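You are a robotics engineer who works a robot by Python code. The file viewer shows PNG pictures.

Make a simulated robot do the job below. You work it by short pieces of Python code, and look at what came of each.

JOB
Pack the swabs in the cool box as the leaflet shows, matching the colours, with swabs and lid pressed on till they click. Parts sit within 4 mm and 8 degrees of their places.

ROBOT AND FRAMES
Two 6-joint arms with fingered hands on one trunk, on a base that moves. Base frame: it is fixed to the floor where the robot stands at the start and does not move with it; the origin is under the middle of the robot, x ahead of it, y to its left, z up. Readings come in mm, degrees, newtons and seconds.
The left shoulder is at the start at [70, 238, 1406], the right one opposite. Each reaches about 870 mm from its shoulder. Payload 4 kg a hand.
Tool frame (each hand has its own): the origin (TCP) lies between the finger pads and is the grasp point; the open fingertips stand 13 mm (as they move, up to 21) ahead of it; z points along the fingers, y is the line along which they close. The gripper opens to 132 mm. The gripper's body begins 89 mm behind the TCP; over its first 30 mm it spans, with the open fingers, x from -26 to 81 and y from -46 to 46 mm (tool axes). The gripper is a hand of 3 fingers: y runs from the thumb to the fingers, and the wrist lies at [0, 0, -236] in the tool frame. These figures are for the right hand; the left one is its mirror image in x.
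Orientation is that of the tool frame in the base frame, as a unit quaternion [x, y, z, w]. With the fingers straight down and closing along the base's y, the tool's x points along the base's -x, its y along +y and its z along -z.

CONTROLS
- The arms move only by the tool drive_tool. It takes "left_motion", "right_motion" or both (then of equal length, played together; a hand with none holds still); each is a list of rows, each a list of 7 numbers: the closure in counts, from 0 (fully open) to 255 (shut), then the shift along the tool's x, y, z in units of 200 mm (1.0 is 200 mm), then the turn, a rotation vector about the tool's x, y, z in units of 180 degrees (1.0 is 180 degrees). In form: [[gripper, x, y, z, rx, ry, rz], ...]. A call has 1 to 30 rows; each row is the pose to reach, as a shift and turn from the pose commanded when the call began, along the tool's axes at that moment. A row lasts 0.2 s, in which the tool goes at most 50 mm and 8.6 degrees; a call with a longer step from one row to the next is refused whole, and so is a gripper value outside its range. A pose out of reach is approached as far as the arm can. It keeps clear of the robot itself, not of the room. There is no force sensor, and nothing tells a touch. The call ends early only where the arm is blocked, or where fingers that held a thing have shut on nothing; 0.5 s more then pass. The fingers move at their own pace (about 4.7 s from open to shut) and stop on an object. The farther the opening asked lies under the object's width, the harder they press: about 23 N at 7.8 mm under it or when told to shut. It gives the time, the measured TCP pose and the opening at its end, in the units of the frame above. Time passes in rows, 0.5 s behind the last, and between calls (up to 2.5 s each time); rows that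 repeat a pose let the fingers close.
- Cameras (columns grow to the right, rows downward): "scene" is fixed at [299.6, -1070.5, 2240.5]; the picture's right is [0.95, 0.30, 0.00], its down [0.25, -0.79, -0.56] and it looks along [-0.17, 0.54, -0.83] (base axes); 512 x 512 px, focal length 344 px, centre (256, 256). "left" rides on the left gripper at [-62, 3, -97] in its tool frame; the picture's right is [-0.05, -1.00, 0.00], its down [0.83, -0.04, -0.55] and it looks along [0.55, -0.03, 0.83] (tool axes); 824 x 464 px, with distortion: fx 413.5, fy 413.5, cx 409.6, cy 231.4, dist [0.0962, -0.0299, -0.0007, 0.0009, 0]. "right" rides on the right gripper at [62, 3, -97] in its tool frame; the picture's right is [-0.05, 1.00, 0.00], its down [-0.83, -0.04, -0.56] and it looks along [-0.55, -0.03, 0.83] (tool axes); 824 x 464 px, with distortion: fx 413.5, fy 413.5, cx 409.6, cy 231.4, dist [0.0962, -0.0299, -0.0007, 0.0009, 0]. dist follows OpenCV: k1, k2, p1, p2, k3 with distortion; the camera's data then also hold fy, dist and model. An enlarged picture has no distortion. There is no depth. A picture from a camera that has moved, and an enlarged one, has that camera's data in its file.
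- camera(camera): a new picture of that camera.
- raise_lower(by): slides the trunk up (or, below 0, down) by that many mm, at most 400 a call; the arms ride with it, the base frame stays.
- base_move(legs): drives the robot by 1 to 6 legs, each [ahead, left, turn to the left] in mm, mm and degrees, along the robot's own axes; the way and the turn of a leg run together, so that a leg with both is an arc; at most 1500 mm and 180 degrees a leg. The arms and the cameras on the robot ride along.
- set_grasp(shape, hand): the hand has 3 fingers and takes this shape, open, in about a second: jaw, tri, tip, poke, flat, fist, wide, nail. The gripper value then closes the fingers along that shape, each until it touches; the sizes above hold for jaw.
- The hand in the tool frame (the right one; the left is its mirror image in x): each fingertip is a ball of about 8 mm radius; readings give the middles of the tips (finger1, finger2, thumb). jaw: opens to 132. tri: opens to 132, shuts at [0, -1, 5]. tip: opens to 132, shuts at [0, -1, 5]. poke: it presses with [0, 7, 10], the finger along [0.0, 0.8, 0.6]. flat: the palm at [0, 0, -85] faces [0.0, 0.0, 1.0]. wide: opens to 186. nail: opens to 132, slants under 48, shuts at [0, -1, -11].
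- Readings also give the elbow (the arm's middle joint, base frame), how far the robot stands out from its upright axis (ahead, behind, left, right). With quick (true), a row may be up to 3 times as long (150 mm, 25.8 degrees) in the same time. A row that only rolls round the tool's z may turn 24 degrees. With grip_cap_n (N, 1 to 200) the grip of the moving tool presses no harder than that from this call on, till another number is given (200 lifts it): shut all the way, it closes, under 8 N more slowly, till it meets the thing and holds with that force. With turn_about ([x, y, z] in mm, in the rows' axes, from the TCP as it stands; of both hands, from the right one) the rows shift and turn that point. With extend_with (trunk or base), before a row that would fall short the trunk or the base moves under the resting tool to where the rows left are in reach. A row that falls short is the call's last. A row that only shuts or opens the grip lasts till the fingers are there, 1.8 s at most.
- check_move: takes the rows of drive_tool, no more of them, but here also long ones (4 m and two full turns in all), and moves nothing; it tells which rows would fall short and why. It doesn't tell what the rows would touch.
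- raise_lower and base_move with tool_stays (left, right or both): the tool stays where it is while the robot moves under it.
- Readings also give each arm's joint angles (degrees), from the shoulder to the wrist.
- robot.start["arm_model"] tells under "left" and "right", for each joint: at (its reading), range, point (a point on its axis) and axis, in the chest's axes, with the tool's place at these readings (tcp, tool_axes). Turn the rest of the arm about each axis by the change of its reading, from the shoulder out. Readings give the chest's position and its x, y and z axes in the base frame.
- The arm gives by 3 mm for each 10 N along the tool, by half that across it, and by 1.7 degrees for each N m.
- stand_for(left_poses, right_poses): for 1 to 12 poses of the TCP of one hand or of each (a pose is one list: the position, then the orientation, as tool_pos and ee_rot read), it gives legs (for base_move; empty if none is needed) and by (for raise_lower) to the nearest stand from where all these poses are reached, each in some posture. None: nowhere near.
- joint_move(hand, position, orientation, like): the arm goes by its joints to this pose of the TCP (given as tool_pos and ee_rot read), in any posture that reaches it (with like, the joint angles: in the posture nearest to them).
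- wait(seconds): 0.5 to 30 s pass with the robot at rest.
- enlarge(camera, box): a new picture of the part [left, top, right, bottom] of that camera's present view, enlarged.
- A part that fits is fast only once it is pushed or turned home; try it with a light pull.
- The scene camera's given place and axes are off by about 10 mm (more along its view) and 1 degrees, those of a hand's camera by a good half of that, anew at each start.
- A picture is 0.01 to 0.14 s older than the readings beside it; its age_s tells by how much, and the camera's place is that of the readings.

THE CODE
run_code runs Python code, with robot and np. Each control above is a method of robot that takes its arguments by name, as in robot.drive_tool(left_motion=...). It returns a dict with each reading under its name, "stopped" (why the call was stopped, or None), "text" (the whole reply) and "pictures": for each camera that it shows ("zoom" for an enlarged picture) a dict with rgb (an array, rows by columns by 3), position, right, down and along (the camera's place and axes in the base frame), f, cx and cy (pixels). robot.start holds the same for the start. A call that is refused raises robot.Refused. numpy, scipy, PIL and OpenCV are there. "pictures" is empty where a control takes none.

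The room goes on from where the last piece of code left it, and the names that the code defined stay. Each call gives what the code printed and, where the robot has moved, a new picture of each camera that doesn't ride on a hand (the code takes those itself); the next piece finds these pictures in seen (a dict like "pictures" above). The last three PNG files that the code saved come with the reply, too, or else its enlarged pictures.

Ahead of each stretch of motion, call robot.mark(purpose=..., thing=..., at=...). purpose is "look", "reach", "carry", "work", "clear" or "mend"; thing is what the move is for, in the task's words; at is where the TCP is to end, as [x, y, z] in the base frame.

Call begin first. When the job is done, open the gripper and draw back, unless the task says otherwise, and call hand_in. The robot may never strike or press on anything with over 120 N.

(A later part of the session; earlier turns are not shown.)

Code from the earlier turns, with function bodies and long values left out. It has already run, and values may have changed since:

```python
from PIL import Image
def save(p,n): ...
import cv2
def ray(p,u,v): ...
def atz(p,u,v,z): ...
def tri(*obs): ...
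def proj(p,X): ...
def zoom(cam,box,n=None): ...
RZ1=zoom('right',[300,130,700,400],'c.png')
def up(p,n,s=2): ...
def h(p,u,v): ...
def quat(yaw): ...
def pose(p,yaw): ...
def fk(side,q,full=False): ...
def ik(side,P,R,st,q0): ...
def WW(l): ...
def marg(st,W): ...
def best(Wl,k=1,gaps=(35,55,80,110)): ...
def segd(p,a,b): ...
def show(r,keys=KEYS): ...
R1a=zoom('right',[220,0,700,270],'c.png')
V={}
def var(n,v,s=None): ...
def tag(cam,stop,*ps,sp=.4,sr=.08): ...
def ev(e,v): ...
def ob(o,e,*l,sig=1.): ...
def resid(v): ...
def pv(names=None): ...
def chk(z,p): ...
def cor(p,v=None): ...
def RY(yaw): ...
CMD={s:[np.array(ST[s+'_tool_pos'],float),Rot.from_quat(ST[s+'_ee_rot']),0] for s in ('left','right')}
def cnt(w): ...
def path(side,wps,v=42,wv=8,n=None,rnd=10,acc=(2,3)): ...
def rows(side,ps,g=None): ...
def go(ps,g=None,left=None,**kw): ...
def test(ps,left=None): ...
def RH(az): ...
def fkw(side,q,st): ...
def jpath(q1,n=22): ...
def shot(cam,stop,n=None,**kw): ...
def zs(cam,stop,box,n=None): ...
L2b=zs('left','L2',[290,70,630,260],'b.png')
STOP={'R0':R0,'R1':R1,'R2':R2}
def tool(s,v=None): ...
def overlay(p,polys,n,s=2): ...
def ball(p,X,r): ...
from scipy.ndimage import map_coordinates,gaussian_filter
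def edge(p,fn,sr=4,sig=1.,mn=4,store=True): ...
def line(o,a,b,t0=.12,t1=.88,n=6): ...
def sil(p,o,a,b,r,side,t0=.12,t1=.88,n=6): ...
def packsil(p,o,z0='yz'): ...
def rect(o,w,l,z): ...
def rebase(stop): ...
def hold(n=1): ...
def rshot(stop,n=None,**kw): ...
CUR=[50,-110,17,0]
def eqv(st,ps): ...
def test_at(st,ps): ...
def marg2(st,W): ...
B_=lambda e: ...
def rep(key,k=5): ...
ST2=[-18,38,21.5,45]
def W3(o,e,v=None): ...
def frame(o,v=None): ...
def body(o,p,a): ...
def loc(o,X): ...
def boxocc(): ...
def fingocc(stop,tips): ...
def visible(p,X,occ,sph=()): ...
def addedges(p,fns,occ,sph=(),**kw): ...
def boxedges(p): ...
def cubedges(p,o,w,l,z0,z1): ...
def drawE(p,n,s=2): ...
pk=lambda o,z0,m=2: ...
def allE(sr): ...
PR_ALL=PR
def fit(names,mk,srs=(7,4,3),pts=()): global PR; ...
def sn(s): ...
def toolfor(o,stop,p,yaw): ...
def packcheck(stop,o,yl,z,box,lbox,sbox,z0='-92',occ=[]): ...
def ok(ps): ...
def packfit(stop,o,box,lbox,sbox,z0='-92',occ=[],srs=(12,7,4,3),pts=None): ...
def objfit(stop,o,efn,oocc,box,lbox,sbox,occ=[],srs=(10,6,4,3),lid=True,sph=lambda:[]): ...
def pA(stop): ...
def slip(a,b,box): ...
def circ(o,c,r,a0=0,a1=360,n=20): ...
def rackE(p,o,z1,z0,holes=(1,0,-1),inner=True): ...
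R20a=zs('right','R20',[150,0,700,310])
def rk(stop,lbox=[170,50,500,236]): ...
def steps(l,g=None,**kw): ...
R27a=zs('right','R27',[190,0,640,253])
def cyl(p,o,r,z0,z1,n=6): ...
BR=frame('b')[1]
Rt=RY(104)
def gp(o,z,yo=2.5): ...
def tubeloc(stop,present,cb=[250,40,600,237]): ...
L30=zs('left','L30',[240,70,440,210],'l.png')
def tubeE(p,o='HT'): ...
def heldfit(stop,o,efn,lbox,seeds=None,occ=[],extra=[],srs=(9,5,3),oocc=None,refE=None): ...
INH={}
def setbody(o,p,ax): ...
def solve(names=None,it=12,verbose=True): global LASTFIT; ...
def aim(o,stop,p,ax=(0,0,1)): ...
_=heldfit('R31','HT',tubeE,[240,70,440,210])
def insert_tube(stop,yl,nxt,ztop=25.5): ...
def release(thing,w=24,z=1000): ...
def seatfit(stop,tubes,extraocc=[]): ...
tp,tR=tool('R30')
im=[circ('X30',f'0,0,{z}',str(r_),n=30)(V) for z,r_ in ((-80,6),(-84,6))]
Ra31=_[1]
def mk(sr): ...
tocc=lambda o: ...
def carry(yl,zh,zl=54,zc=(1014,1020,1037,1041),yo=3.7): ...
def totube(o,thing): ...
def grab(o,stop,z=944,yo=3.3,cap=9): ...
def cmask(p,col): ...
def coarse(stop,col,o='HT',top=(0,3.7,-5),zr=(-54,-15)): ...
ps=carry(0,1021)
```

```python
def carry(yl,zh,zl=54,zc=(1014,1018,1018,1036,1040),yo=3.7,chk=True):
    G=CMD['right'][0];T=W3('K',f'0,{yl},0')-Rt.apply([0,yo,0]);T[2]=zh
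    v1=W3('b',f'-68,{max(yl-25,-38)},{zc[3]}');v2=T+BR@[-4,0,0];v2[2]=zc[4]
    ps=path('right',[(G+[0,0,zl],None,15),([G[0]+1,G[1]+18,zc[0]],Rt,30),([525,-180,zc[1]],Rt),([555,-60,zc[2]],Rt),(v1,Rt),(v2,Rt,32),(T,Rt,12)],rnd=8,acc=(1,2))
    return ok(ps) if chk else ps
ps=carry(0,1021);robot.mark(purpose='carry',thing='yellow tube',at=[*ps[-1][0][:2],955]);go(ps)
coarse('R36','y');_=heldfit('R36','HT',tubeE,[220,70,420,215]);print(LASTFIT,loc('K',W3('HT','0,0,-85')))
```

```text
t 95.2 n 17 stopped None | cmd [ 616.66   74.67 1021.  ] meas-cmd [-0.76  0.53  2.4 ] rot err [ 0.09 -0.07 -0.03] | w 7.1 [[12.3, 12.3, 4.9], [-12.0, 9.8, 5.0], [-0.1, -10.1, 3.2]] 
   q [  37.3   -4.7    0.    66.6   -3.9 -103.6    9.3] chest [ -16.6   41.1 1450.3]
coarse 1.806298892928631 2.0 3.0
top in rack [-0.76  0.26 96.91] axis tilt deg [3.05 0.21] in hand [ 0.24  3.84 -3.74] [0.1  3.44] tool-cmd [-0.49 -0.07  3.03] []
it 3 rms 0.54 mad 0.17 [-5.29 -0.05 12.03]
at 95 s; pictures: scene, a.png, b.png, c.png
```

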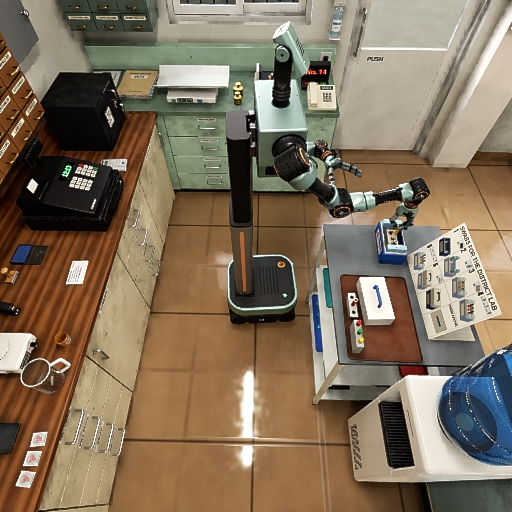

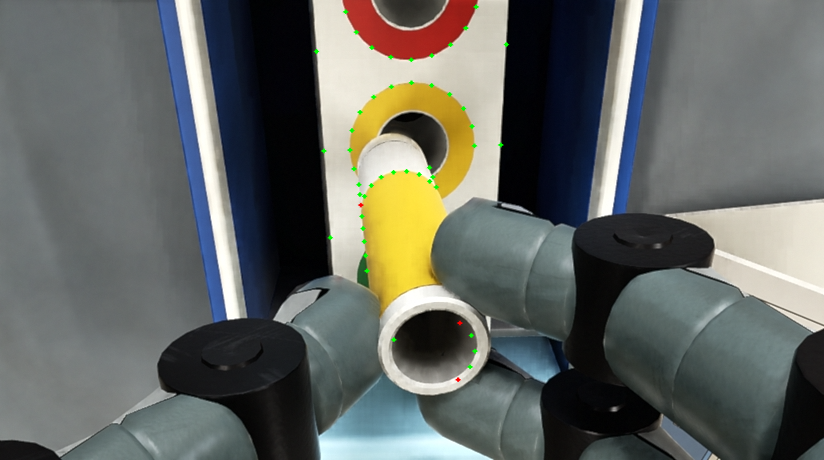

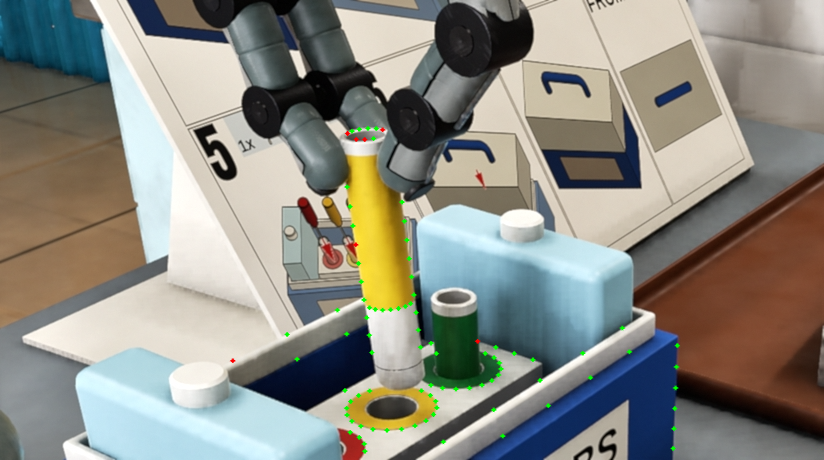

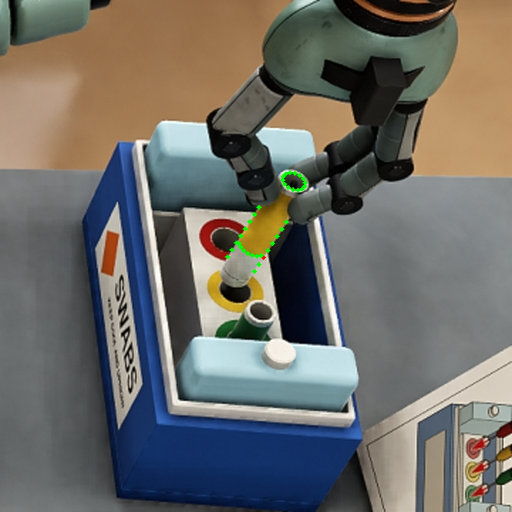

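```python
rebase('R36');T,RT=aim('HT','R36',W3('K','0,0,87.5'))
go(ok(path('right',[(T,RT)],n=3,acc=(1,2))))
_=heldfit('R37','HT',tubeE,[220,70,420,215],occ=[tocc('Ug')],srs=(12,8,6));print(LASTFIT,loc('K',W3('HT','0,0,-85')))
```

```text
rebase [-0.46 -0.18  3.03] [ 0.05 -0.14 -0.11] reading-BA [-0.3   0.71 -0.63]
t 96.1 n 3 stopped None | cmd [ 617.18   74.46 1014.41] meas-cmd [ 1.62 -0.06  0.49] rot err [0.13 0.01 0.17] | w 6.8 [[12.3, 12.3, 4.9], [-12.0, 9.8, 5.0], [-0.1, -11.3, 2.9]] 
   q [  34.4   -4.9    0.    69.7   -4.5 -100.6    9.1] chest [ -16.8   41.  1450.3]
top in rack [ 0.23  0.29 88.67] axis tilt deg [-0.83 -0.26] in hand [ 0.84  3.68 -3.62] [0.02 2.9 ] tool-cmd [ 0.4  -0.28  1.29] []
it 2 rms 0.97 mad 0.18 [1.45 0.68 3.68]
at 96 s; pictures: scene, a.png, b.png, c.png
```

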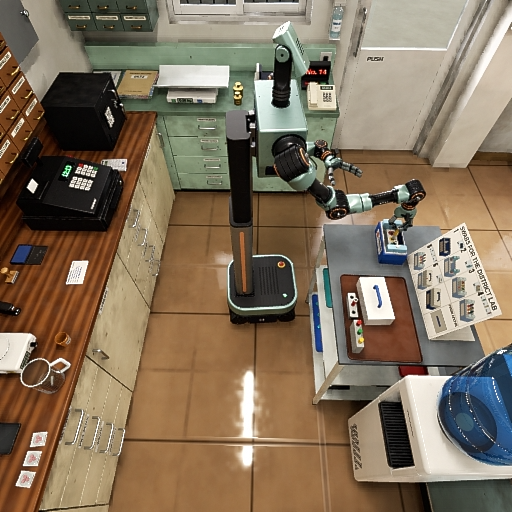

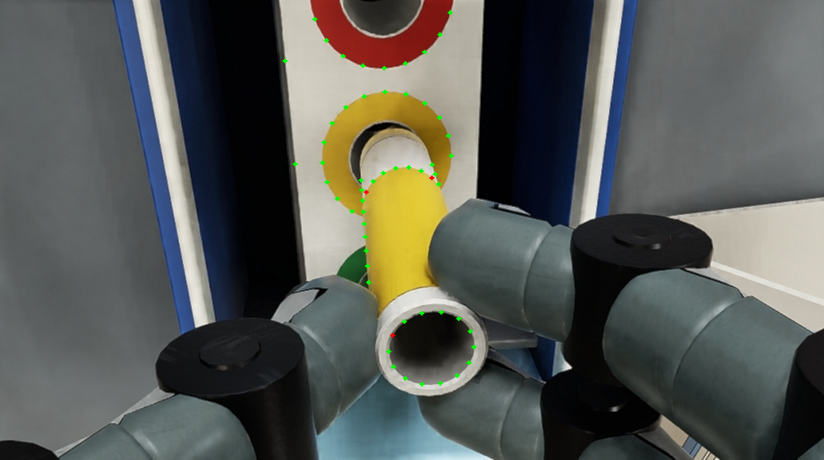

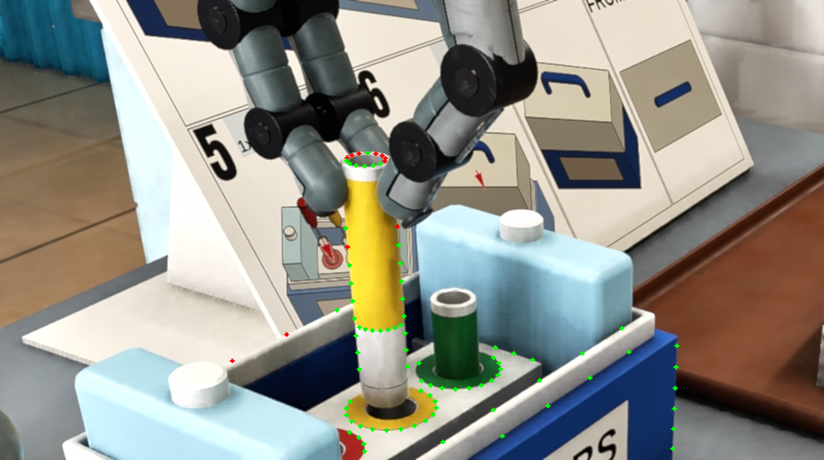

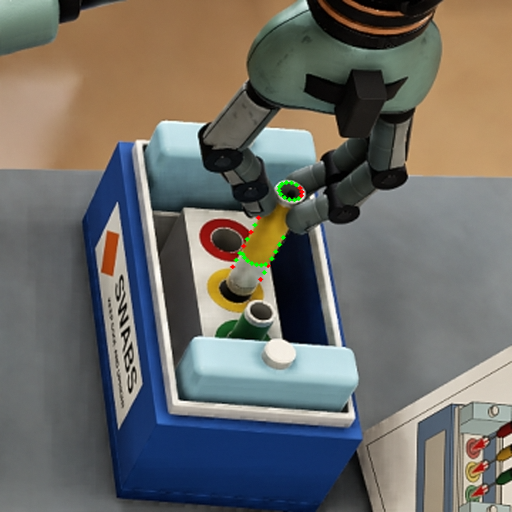

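```python
def insert_tube(stop,yl,nxt,ztop=28.3):
    b=loc('K',W3('HT','0,0,-85'));t=loc('K',W3('HT','0,0,0'));e=np.array([0,yl,0])-b;e2=np.array([0,yl,0])-t
    steps([[e[0]*.9,e[1]*.9,-.5],[e[0],e[1],-b[2]],[e[0],e[1],-b[2]-3.5],[e[0],e[1],-b[2]-7.5],[e[0],e[1],-b[2]-12]])
    s_=slip(STOP[stop],rshot(nxt),[412,190,468,244]);print('slip',s_)
    good=max(abs(s_[0]),abs(s_[1]))<=3
    if good:
        d=BR@[e2[0]-e[0],e2[1]-e[1],ztop-73];r=go(ok(path('right',[(CMD['right'][0]+d,None)],v=10,acc=(1,2))))
    Rf=rshot(nxt,'r.png');s_=slip(STOP[stop],Rf,[412,190,468,244]);print('slip',s_);zoom('left',[220,90,420,230],'l.png')
    return good and max(abs(s_[0]),abs(s_[1]))<=5 and r['right_tool_pos'][2]-CMD['right'][0][2]<4
if insert_tube('R37',0,'R38'):
    release('yellow tube');body('Uy',W3('K','0,0,28'),V['ba']);seatfit('R39',['Ug','Uy'])
```

```text
t 97.5 n 5 stopped None | cmd [615.91  73.47 998.73] meas-cmd [-0.11  0.53 -1.83] rot err [0.13 0.01 0.17] | w 6.8 [[12.3, 12.3, 4.9], [-12.0, 9.8, 5.0], [-0.1, -11.3, 2.9]] 
   q [ 33.5  -4.7   0.   68.   -4.4 -98.    9.2] chest [ -16.7   41.  1450.3]
slip (0, 0, 0.99)
t 99.1 n 6 stopped None | cmd [617.02  74.12 954.03] meas-cmd [-0.72  1.28  0.77] rot err [0.13 0.01 0.17] | w 6.8 [[12.3, 12.3, 4.9], [-12.0, 9.8, 5.0], [-0.2, -12.1, 3.9]] 
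   q [ 33.5  -4.5   0.   60.3  -4.2 -90.3   9.7] chest [ -16.1   41.1 1450.8]
slip (0, 0, 0.98)
t 101.2 n 4 stopped None | cmd [ 617.02   74.12 1000.  ] meas-cmd [ 0.68 -0.42  1.8 ] rot err [-0.05 -0.25 -0.03] | w 24.3 [[11.9, 20.6, 5.2], [-12.2, 20.0, 4.7], [0.2, -20.4, 4.0]] 
   q [ 36.7  -4.4   0.   63.5  -3.7 -99.8   9.5] chest [ -16.6   40.6 1450.8]
it 1 rms 0.35 mad 0.14
Kx=620.31±0.12, Ky=75.57±0.17, Ka=12.83±0.12, bx=619.39±0.10, by=75.60±0.16, ba=12.72±0.08
Ug [  0.06 -35.83  28.54] it 1 rms 0.45 mad 0.18
Uy [ 0.51  0.81 28.52] it 1 rms 0.45 mad 0.2
at 101 s; pictures: scene, a.png, b.png, c.png
```

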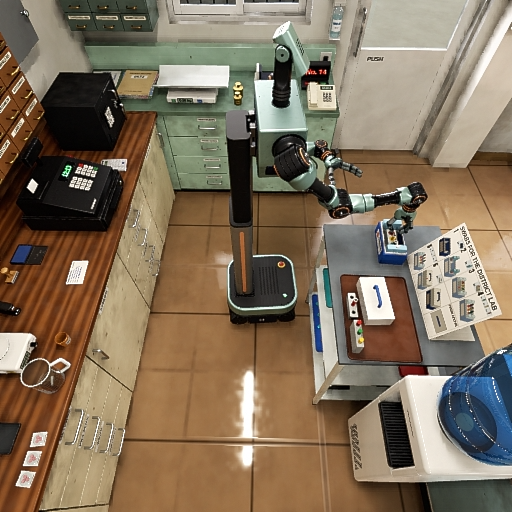

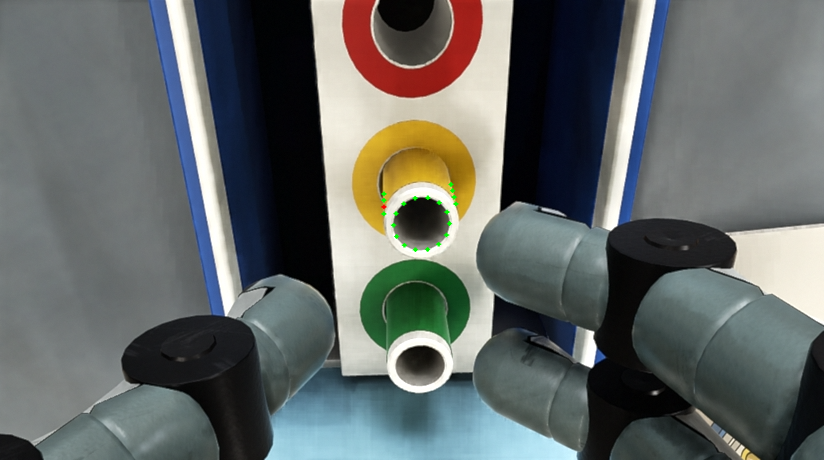

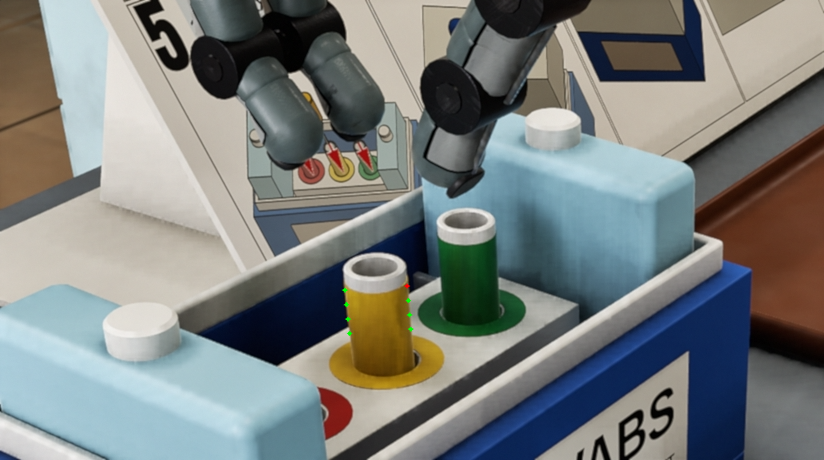

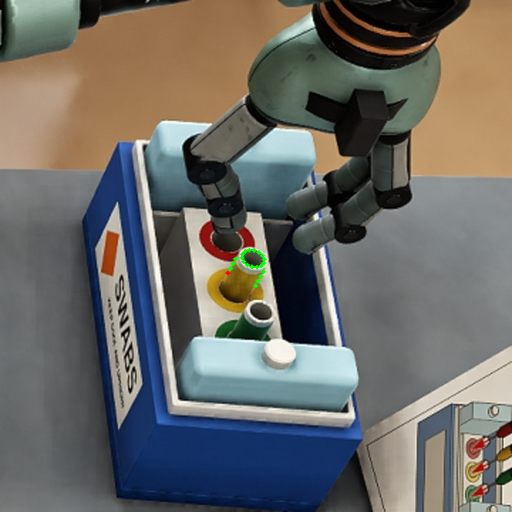

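```python
rebase('R39');totube('Tr','red tube');tubeloc('R40',['Tr']);print(LASTFIT)
```

```text
rebase [-0.13 -0.56  1.  ] [ 0.   -0.2  -0.12] reading-BA [0.82 0.14 0.8 ]
t 104.4 n 14 stopped None | cmd [ 496.34 -314.27  972.  ] meas-cmd [ 2.46 -0.43 -0.1 ] rot err [-0.11  0.23  0.38] | w 29.8 [[12.0, 23.1, 5.2], [-13.1, 23.3, 5.3], [-0.2, -24.4, 3.9]] 
   q [-19.5  64.5   0.   97.3  62.3 -74.   13.9] chest [ -15.4   38.3 1450.4]
seeds 0
R40t0=-0.24±0.23, R40t1=0.03±0.25, R40t2=0.27±0.67, R40r0=-0.04±0.09, R40r1=-0.11±0.08, R40r2=0.06±0.08
it 2 rms 0.98 mad 0.46
at 104 s; pictures: scene, a.png, b.png
```

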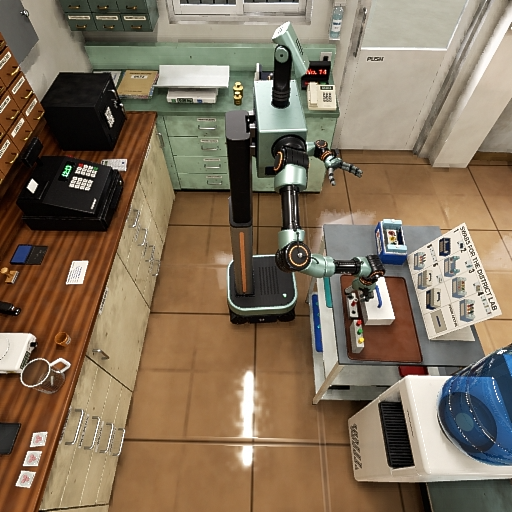

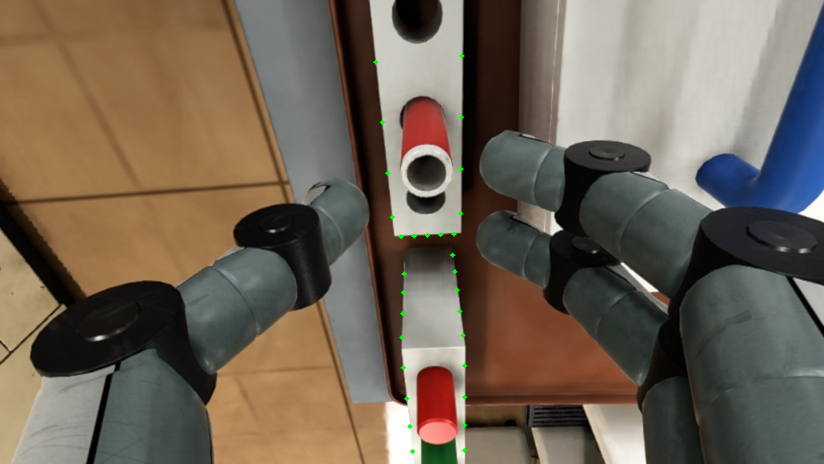

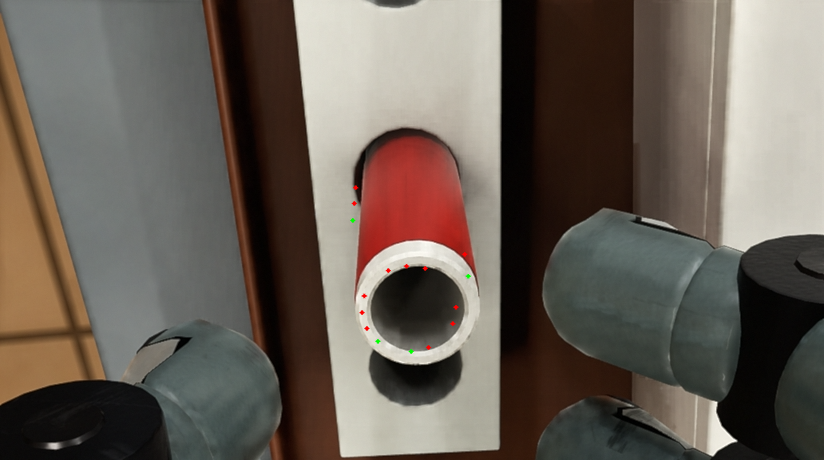

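```python
Ra=zs('right','R40',[250,40,600,237]);X=atz(cor(Ra),418,308.5,949.7);print(X-frame('Tr')[0]);V['Trx'],V['Try']=X[:2]
grab('Tr','R40')
ps=carry(36,1020);robot.mark(purpose='carry',thing='red tube',at=[*ps[-1][0][:2],955]);go(ps)
coarse('R41','r',top=(.3,3.7,-4));_=heldfit('R41','HT',tubeE,[200,80,400,225],occ=[tocc('Ug'),tocc('Uy')],srs=(14,8,5));print(LASTFIT,loc('K',W3('HT','0,0,-85')))
```

```text
[1.17 0.37 0.01]
rebase [ 2.78 -0.8  -1.32] [-0.12  0.25  0.23] reading-BA [-0.32  0.37  1.22]
t 107.7 n 5 stopped None | cmd [ 496.73 -314.09  944.  ] meas-cmd [-1.33  1.49  0.9 ] rot err [ 0.11 -0.23  0.06] | w 5.8 [[11.9, 8.6, 5.1], [-12.1, 10.9, 5.1], [-0.2, -11.1, 4.3]] 
   q [-17.5  58.    0.   94.4  56.8 -74.7  11.4] chest [ -15.5   38.3 1450.4]
t 112.6 n 19 stopped None | cmd [ 608.72  109.77 1020.  ] meas-cmd [-0.52  1.73  2.  ] rot err [ 0.04 -0.32 -0.03] | w 5.8 [[11.9, 8.6, 5.1], [-12.1, 10.9, 5.1], [-0.2, -11.1, 4.3]] 
   q [  39.    -8.9    0.    62.6   -7.1 -101.6   11.6] chest [ -16.7   39.9 1450.4]
coarse 1.788101154921327 3.0 4.0
top in rack [-1.22 36.79 97.23] axis tilt deg [2.34 0.05] in hand [-1.03  3.25 -6.27] [0.03 2.67] tool-cmd [-0.38  1.74  1.88] []
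it 2 rms 0.61 mad 0.15 [-4.69 36.71 12.3 ]
at 113 s; pictures: scene, a.png, b.png, c.png
```

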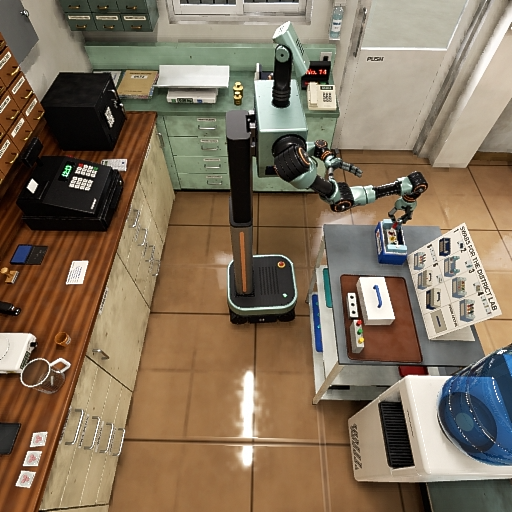

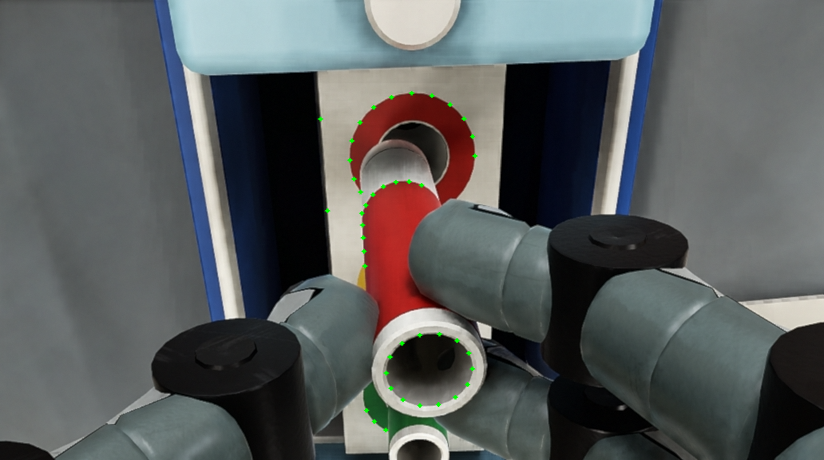

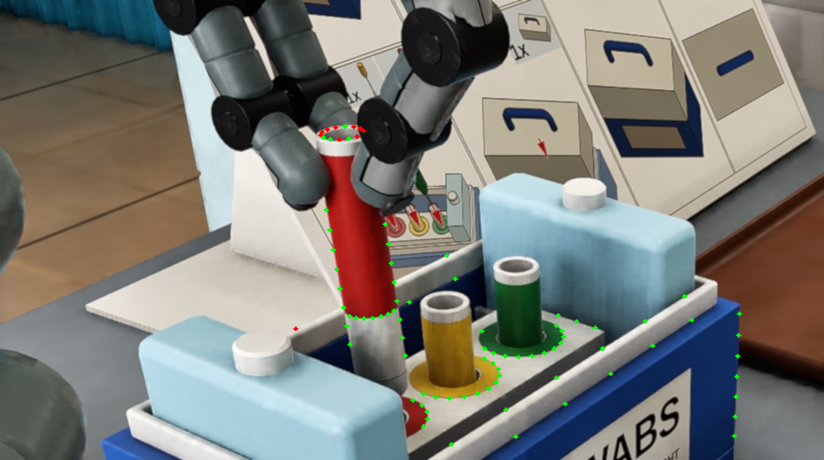

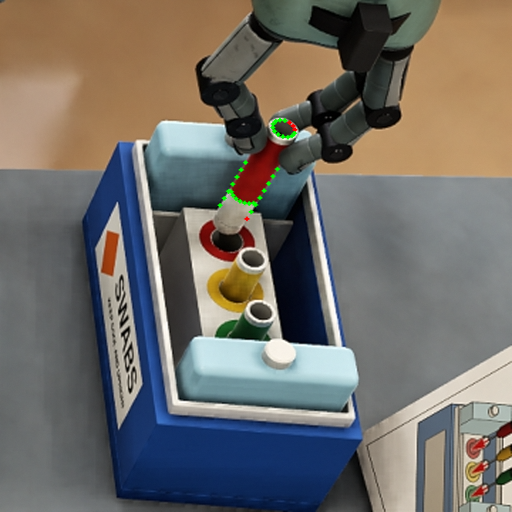

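```python
rebase('R41');T,RT=aim('HT','R41',W3('K','0,36,87'))
go(ok(path('right',[(T,RT)],n=3,acc=(1,2))))
_=heldfit('R42','HT',tubeE,[200,80,400,225],occ=[tocc('Ug'),tocc('Uy')],srs=(12,7,4));b=loc('K',W3('HT','0,0,-85'));print(LASTFIT,b)
if np.linalg.norm(b[:2]-[0,36])<2 and insert_tube('R42',36,'R43'):
    release('red tube');body('Ur',W3('K','0,36,28'),V['ba']);seatfit('R44',['Ug','Uy','Ur'])
```

```text
rebase [-0.75  1.62  1.88] [ 0.11 -0.07 -0.13] reading-BA [0.23 0.11 0.12]
t 113.6 n 3 stopped None | cmd [ 609.56  110.95 1011.5 ] meas-cmd [-0.26  0.15 -1.8 ] rot err [ 0.14 -0.09  0.03] | w 5.8 [[11.9, 8.6, 5.1], [-12.1, 10.9, 5.1], [-0.2, -11.1, 4.3]] 
   q [ 36.4  -9.    0.   64.8  -7.8 -98.6  11.3] chest [ -16.7   39.9 1450.4]
top in rack [-0.78 35.43 85.63] axis tilt deg [-0.15  0.01] in hand [-1.08  3.28 -6.22] [0.1 2.8] tool-cmd [-0.8  -0.52 -1.32] []
it 2 rms 0.66 mad 0.16 [-0.55 35.41  0.63]
t 115.0 n 5 stopped None | cmd [609.97 111.65 998.87] meas-cmd [-0.57  0.25 -1.17] rot err [ 0.14 -0.09  0.03] | w 5.1 [[12.3, 8.4, 6.0], [-12.1, 10.9, 5.1], [-0.2, -11.1, 4.3]] 
   q [ 36.4  -8.9   0.   62.7  -7.7 -96.5  11.6] chest [ -16.7   39.8 1450.4]
slip (0, -1, 0.99)
t 116.5 n 6 stopped None | cmd [610.19 111.68 954.17] meas-cmd [-1.49 -0.88 -1.27] rot err [ 0.14 -0.09  0.03] | w 5.3 [[11.8, 9.4, 5.1], [-12.1, 10.9, 5.1], [-0.2, -11.1, 4.3]] 
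   q [ 36.4  -8.3   0.   54.7  -7.2 -88.5  12.3] chest [ -16.9   39.9 1450.4]
slip (0, 1, 0.79)
t 118.6 n 4 stopped None | cmd [ 610.19  111.68 1000.  ] meas-cmd [ 0.31  0.02 -0.7 ] rot err [-0.07 -0.09 -0.19] | w 24.7 [[11.7, 19.8, 5.1], [-12.0, 19.8, 6.0], [-0.6, -20.9, 3.9]] 
   q [ 39.4  -8.3   0.   58.1  -6.6 -97.5  11.9] chest [ -16.5   39.9 1450.4]
it 1 rms 0.32 mad 0.13
Kx=620.35±0.11, Ky=75.56±0.16, Ka=12.81±0.11, bx=619.38±0.09, by=75.57±0.15, ba=12.71±0.08
Ug [  0.05 -36.06  28.83] it 1 rms 0.62 mad 0.35
Uy [ 0.45  0.8  28.44] it 1 rms 0.59 mad 0.16
Ur [-0.02 35.92 28.98] it 1 rms 0.87 mad 0.48
at 119 s; pictures: scene, a.png, b.png, c.png
```

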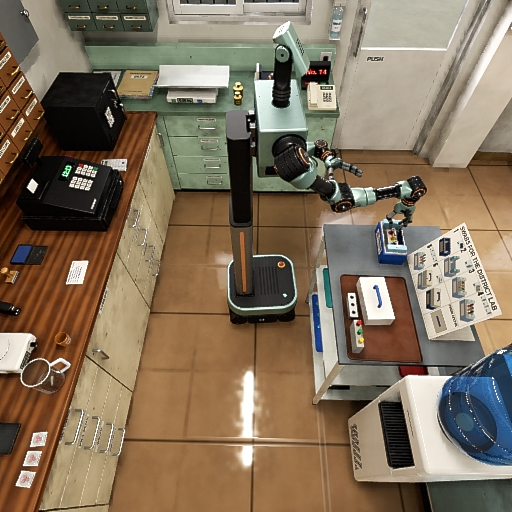

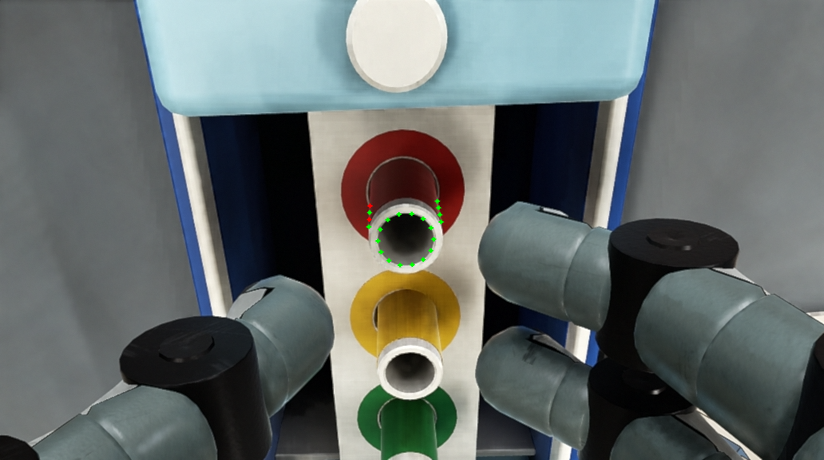

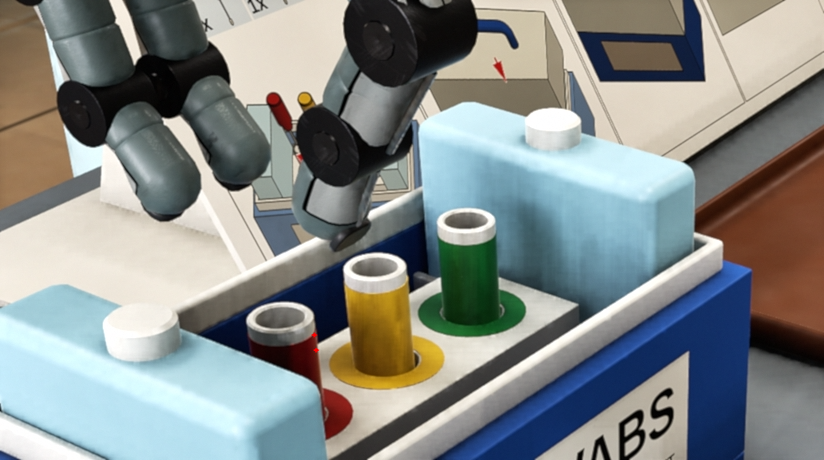

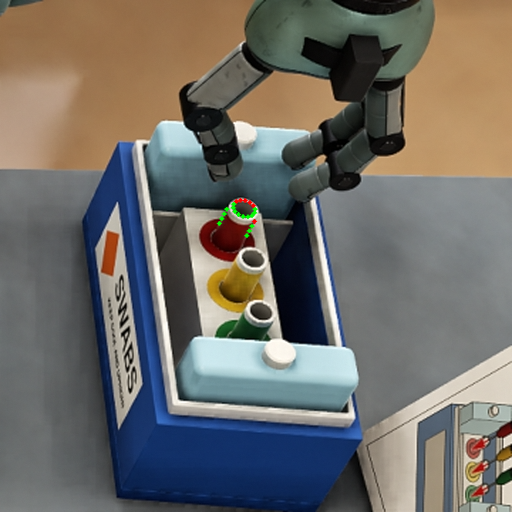

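```python
var('cro',8);var('cch',7.2);CN={'Cg':'cg','Cr':'cr','Cy':'cy'}
for o,f in CN.items(): body(o,W3(f,None),V['sa'])
cocc=lambda o:(o,[-8.5,-8.5,-26],[8.5,8.5,.5])
def capE(p,o,z0=-23,z1=-3):
    C=loc(o,cor(p)['position']);a=np.degrees(np.arctan2(C[1],C[0]))
    return cyl(p,o,'cro',z0,z1,5)+[circ(o,'0,0,-.6','cro-.15',a+120,a+240,7)]
Sc=zs('scene',None,[335,312,380,357]);R28a=STOP['R28']
def mk(sr):
    for o in CN:
        for p in (R1a,RZ1,Sc,R28a,L2b): addedges(p,capE(p,o),[cocc(x) for x in CN if x!=o],sr=sr,sig=1.2)
nm=[o+k_ for o in CN for k_ in ('x','y','_z')]+['cro'];fit(nm,mk,srs=(5,3));pv(' '.join(nm));print(LASTFIT);drawE(Sc,'a.png')
rebase('R44')
for o,yl in (('Cg',-36),('Cy',0),('Cr',36)):
    G=gp(o,960,3.3);l=[([600,-100,1006],Rt),(G+[0,0,30],Rt),(G,Rt),(G+[0,0,40],Rt),(G+[0,0,70],Rt),(G+[0,0,84],Rt),(G+[60,30,88],Rt),([650,-250,1050],Rt),([650,-80,1074],Rt),(W3('K','0,-75,146'),Rt),(W3('K',f'0,{yl},146'),Rt),(W3('K',f'0,{yl},50'),Rt)]
    l=[(np.array(p_,float),r_) for p_,r_ in l];print(o,marg2(ST2,WW([p_ for p_,_ in l])).min(1));test(l)
    q=[-22.8,69.8,0,93.1,67.9,-68.1,10.8]
    for p_,r_ in l[1:7]:
        q,e=ik('right',p_,r_.as_matrix(),ST2,q);print('   ',q,e)
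```

```text
Cgx=536.28±0.08, Cgy=-453.55±0.08, Cg_z=967.24±0.15, Crx=526.96±0.07, Cry=-418.68±0.08, Cr_z=967.02±0.15, Cyx=545.64±0.08, Cyy=-488.29±0.08, Cy_z=967.46±0.17, cro=8.34±0.03
it 2 rms 0.65 mad 0.3
rebase [ 1.25 -0.47 -0.14] [-0.07 -0.09 -0.21] reading-BA [-0.95  0.49 -0.56]
Cg [2.67 2.25 3.28 1.91 0.95 0.52 3.42 3.53 0.91 0.86 1.07 2.74]
right hand would fall short: row 5, 6 (row 5: the arm can't take that pose from this posture; short by 13.0 mm and 0.0 degrees; another posture of the arm reaches the last pose; with extend_with the robot looks for a place from which the rows are in reach)
right fingertips at the last pose, as now bent (base frame): [[644.0, 57.0, 975.0], [650.0, 34.0, 974.0], [607.0, 35.0, 976.0]]
    [-20.2  74.    0.   73.5  80.6 -66.3  -9.8] 0.0
    [-13.2  65.8   0.   68.9  72.  -69.3 -13.1] 0.0
    [-23.7  77.7   0.   74.9  84.7 -64.2  -9. ] 0.0
    [-34.8  90.    0.   76.2  99.7 -57.7  -9.3] 6.0
    [-32.4  90.    0.   75.6  99.3 -61.2  -9.6] 11.0
    [-58.4 114.8   0.   69.7 136.6 -44.  -19.6] 0.0
Cy [2.67 2.52 2.61 2.22 1.35 0.97 2.76 3.53 0.91 0.86 1.43 2.42]
right hand would fall short: row 6 (row 6: the arm can't take that pose from this posture; short by 4.0 mm and 0.0 degrees; another posture of the arm reaches the last pose; with extend_with the robot looks for a place from which the rows are in reach)
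right fingertips at the last pose, as now bent (base frame): [[636.0, 92.0, 975.0], [642.0, 69.0, 974.0], [599.0, 70.0, 976.0]]
    [-12.1  70.    0.   63.8  77.3 -70.6 -18.6] 0.0
    [ -6.   63.6   0.   58.6  70.1 -71.5 -22. ] 0.0
    [-14.5  72.5   0.   65.3  80.3 -69.7 -17.7] 0.0
    [-27.2  84.1   0.   69.3  94.9 -62.8 -15.8] 0.0
    [-33.3  90.    0.   69.3 103.2 -60.  -16.9] 3.5
    [-65.5 116.6   0.   59.8 149.  -46.3 -31.1] 0.0
Cr [2.67 2.14 3.27 1.77 0.7  0.22 3.5  3.53 0.91 0.86 1.94 2.01]
right hand would fall short: row 5, 6 (row 5: the arm can't take that pose from this posture; short by 26.0 mm and 0.0 degrees; another posture of the arm reaches the last pose; with extend_with the robot looks for a place from which the rows are in reach)
right fingertips at the last pose, as now bent (base frame): [[627.0, 127.0, 975.0], [633.0, 104.0, 974.0], [591.0, 105.0, 976.0]]
    [-25.7  77.2   0.   81.7  81.4 -62.9  -1.6] 0.0
    [-17.7  67.2   0.   77.4  71.5 -68.   -5. ] 0.0
    [-31.2  83.2   0.   83.   87.5 -58.4  -0.7] 0.0
    [-34.   90.    0.   82.8  95.2 -58.6  -1.4] 10.6
    [-31.6  90.    0.   82.4  95.1 -62.1  -1.6] 15.8
    [-53.8 114.1   0.   77.8 127.1 -42.6  -9.1] 0.0
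at 119 s; pictures: scene, a.png
```

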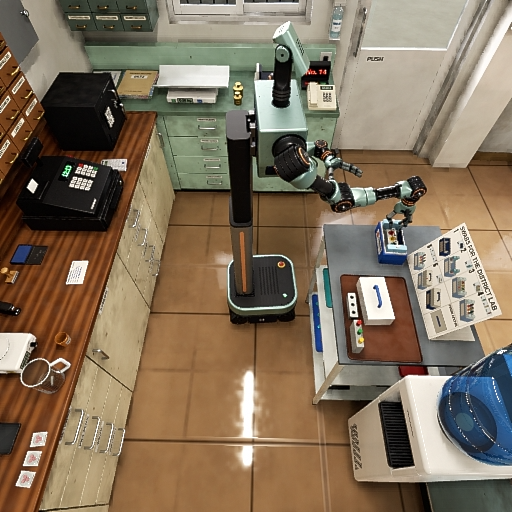

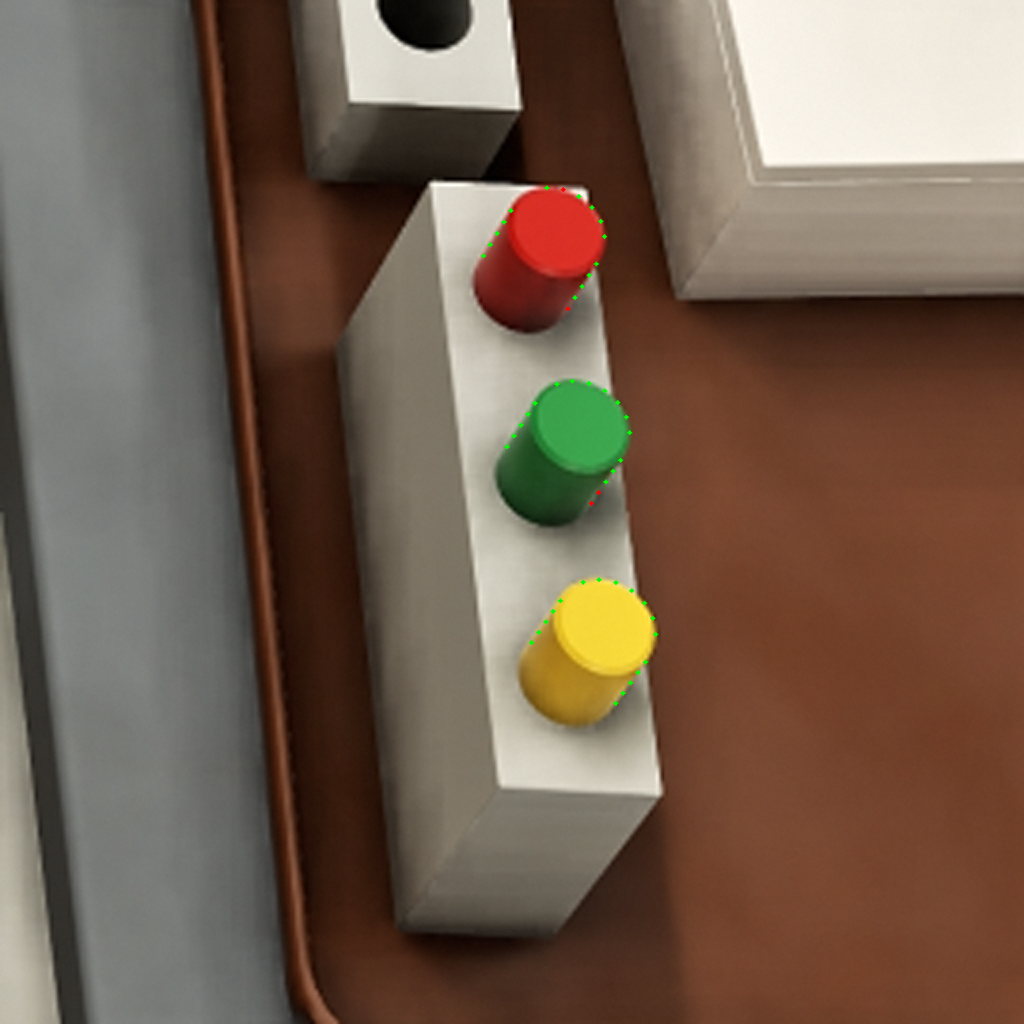

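```python
Gr=gp('Cr',1044,3.3);qs=[-22.8,69.8,0,93.1,67.9,-68.1,10.8]
chkp=WW([[650,-80,1074],W3('K','0,-75,146'),W3('K','0,36,146'),W3('K','0,36,42'),gp('Cy',960),[586,-261,955],[586,-261,1000],[630,-130,1060],W3('K','0,0,145')])
for st in ([-18,38,21.5,80],[-18,38,19,80],[-18,38,18,45],[-37,32,19,45],[-40,42,18,45],[-45,35,19,45],[-35,50,17,45],[-42,50,17,45],[-30,35,19.5,70]):
    q,e=ik('right',Gr,Rt.as_matrix(),st,qs);print(st,q[:2],e,marg2(st,chkp).min(0))
```

```text
[-18, 38, 21.5, 80] [-37.6  90. ] 2.1 [1.1  2.56 4.59 2.61]
[-18, 38, 19, 80] [-16.3  72.7] 0.0 [0.62 1.69 5.42 2.85]
[-18, 38, 18, 45] [-18.7  79.9] 0.0 [1.16 1.36 4.73 1.15]
[-37, 32, 19, 45] [-10.7  73.4] 0.0 [0.46 2.6  5.03 1.81]
[-40, 42, 18, 45] [-4.5 68.8] 0.0 [0.36 2.67 5.44 2.06]
[-45, 35, 19, 45] [-6.2 70.2] 0.0 [0.2  3.11 5.28 2.16]
[-35, 50, 17, 45] [-2.9 67.5] 0.0 [0.54 2.25 5.6  1.97]
[-42, 50, 17, 45] [ 0.4 65.2] 0.0 [0.25 2.65 5.83 2.29]
[-30, 35, 19.5, 70] [-13.7  72.3] 0.0 [0.4  2.44 5.33 2.74]
at 119 s; pictures: none, as the robot has not moved
```

```python
ST3=[-28,42,18,45];print(ik('right',Gr,Rt.as_matrix(),ST3,qs),marg2(ST3,chkp).min(0))
robot.mark(purpose='reach',thing='green swab',at=gp('Cg',960,3.3).tolist())
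r=robot.base_move(legs=[[-8,7.1,-3.5]]);show(r,['stopped','right_tool_pos','robot x, y, heading']);CUR[:]=ST3
seatfit('R45',['Ug','Uy','Ur']);rebase('R45')
def toswab(o,thing):
    H=gp(o,990,3.3);ps=ok(path('right',[([605,-30,1008],Rt),([H[0]+14,H[1]+50,1008],Rt),(H,Rt,22)],rnd=14))
    robot.mark(purpose='reach',thing=thing,at=gp(o,960,3.3).tolist());go(ps,cnt(30))
def swabloc(stop,present):
    Rf=rshot(stop);Ra=zs('right',stop,[200,20,660,279])
    for k_ in sn(stop)[:3]: PR_ALL[k_]=(0,1.)
    fo=fingocc(stop,Rf['tips']);toc=[cocc(x) for x in present]
    def mk(sr):
        addedges(Rf,cubedges(Rf,'s','shw','shl','yz','shz'),toc,fo,sr=min(sr,6),sig=1.5,mn=8)
        for o in present: addedges(Ra,capE(Ra,o),[cocc(x) for x in present if x!=o],fo,sr=sr,sig=1.2)
    fit(sn(stop),mk,srs=(12,6,4));pv(' '.join(sn(stop)));print(LASTFIT);drawE(Rf,'a.png',1);drawE(Ra,'b.png',1)
toswab('Cg','green swab');swabloc('R46',['Cg','Cr','Cy']);L46=shot('left','L46','c.png')
```

```text
(array([-11.4,  74. ,   0. ,  83.5,  75.4, -77.1,  -2.4]), 0.0) [0.84 2.01 5.04 1.55]
stopped None
right_tool_pos [606.9, 76.9, 996.8]
robot x, y, heading [-24.0, 40.1, 17.8]
it 1 rms 0.38 mad 0.16
Kx=620.34±0.12, Ky=75.61±0.18, Ka=12.85±0.12, bx=619.40±0.10, by=75.54±0.17, ba=12.73±0.08
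Ug [ -0.01 -35.91  28.6 ] it 1 rms 0.57 mad 0.23
Uy [ 0.39  0.84 28.55] it 1 rms 0.5 mad 0.2
Ur [-0.12 35.73 29.17] it 1 rms 0.88 mad 0.34
rebase [ -4.91 -34.6   -1.8 ] [ 0.01  0.03 -3.37] reading-BA [ 0.36  0.29 -1.26]
t 123.9 n 17 stopped None | cmd [ 533.08 -454.34  990.  ] meas-cmd [ 0.92 -0.06  0.1 ] rot err [-0.14 -0.18  0.29] | w 30.4 [[11.8, 22.8, 4.6], [-12.1, 23.2, 5.8], [0.5, -24.2, 4.1]] 
   q [ -1.8  62.4   0.   69.4  64.4 -78.6 -14.7] chest [ -25.6   42.6 1450.7]
R46t0=0.35±0.22, R46t1=1.45±0.24, R46t2=-1.24±0.31, R46r0=-0.08±0.09, R46r1=-0.03±0.08, R46r2=0.01±0.08
it 2 rms 0.72 mad 0.57
at 124 s; pictures: scene, a.png, b.png, c.png
```

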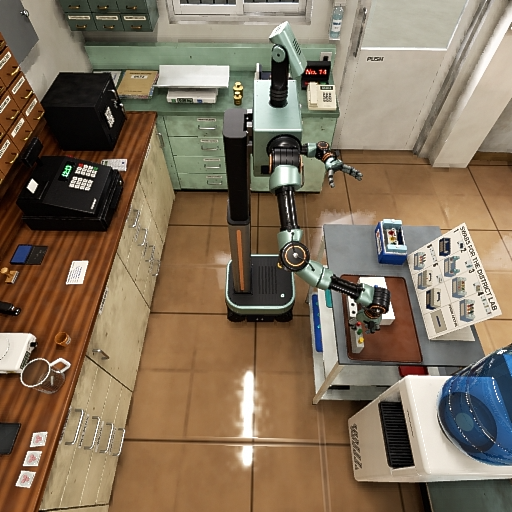

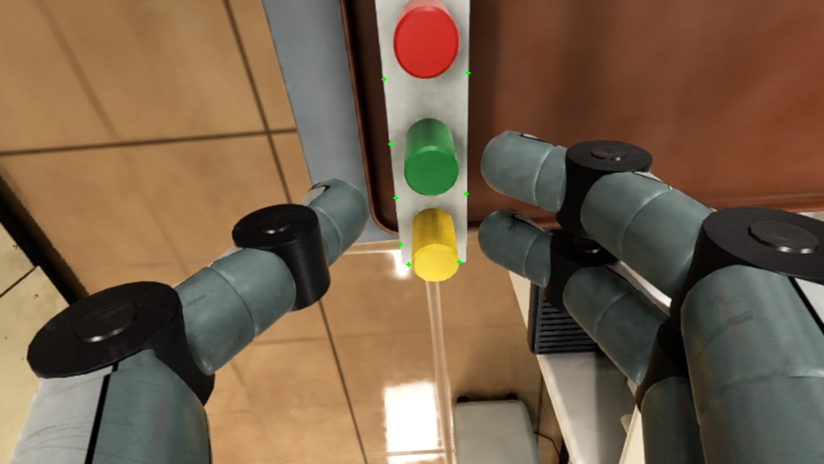

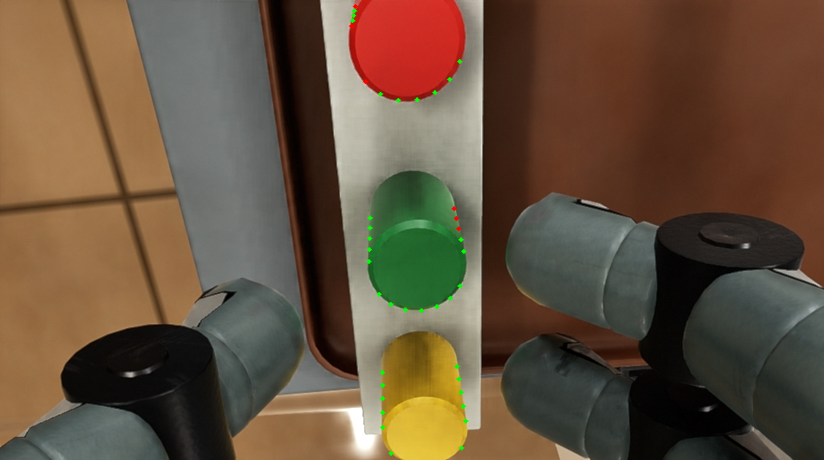

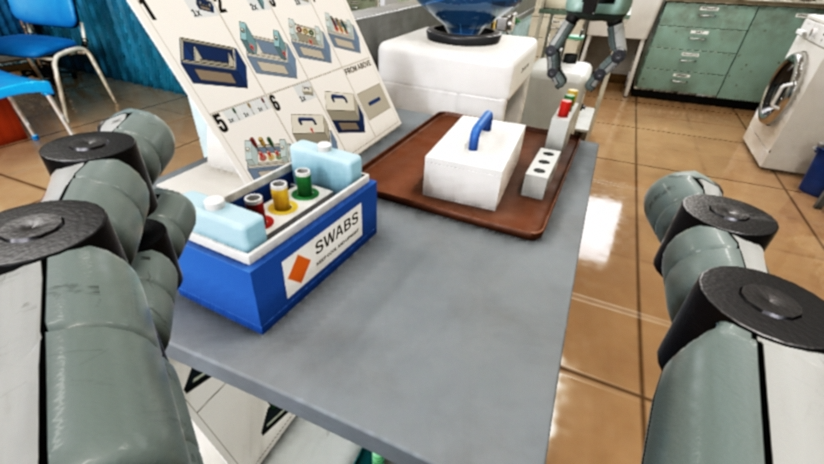

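```python
def carry_s(U,zh,zc=1077):
    G=CMD['right'][0];T=frame(U)[0]-Rt.apply([0,3.3,0]);T[2]=zh
    return ok(path('right',[(G+[0,0,92],None,20),(G+[60,30,96],Rt,32),([645,-250,zc-18],Rt),([648,-70,zc],Rt),([T[0],T[1],zc],Rt,36),(T,Rt,12)],rnd=7,acc=(2,2)))
grab('Cg','R46',z=960.5)
R47=rshot('R47')
ps=carry_s('Ug',1062);robot.mark(purpose='carry',thing='green swab',at=[*ps[-1][0][:2],980]);go(ps)
R48=rshot('R48');zs('right','R48',[200,20,660,279],'r.png');shot('left','L48',sp=1,sr=.12);L48=zs('left','L48',[190,50,430,200],'l.png');S48=zs('scene',None,[365,205,425,265],'a.png')
```

```text
rebase [0.44 0.07 0.68] [ 0.02 -0.31  0.08] reading-BA [ 0.48 -0.12 -0.58]
t 126.4 n 5 stopped None | cmd [ 533.08 -454.34  960.5 ] meas-cmd [-0.68  1.34  0.5 ] rot err [-0.11  0.23  0.13] | w 9.2 [[12.7, 10.4, 5.5], [-11.5, 11.3, 4.8], [0.2, -13.5, 3.6]] 
   q [  1.7  57.3   0.   64.4  59.1 -78.3 -17.9] chest [ -25.3   42.7 1450.7]
t 131.9 n 22 stopped None | cmd [ 625.24   39.8  1062.  ] meas-cmd [-0.34 -1.2   0.2 ] rot err [-0.27  0.21  0.13] | w 8.5 [[12.7, 10.4, 5.5], [-12.7, 11.1, 5.6], [0.2, -13.5, 3.6]] 
   q [  42.5   -3.8    0.    64.7   -3.  -107.5    5.5] chest [ -25.7   43.1 1450.1]
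at 132 s; pictures: scene, r.png, l.png, a.png
```

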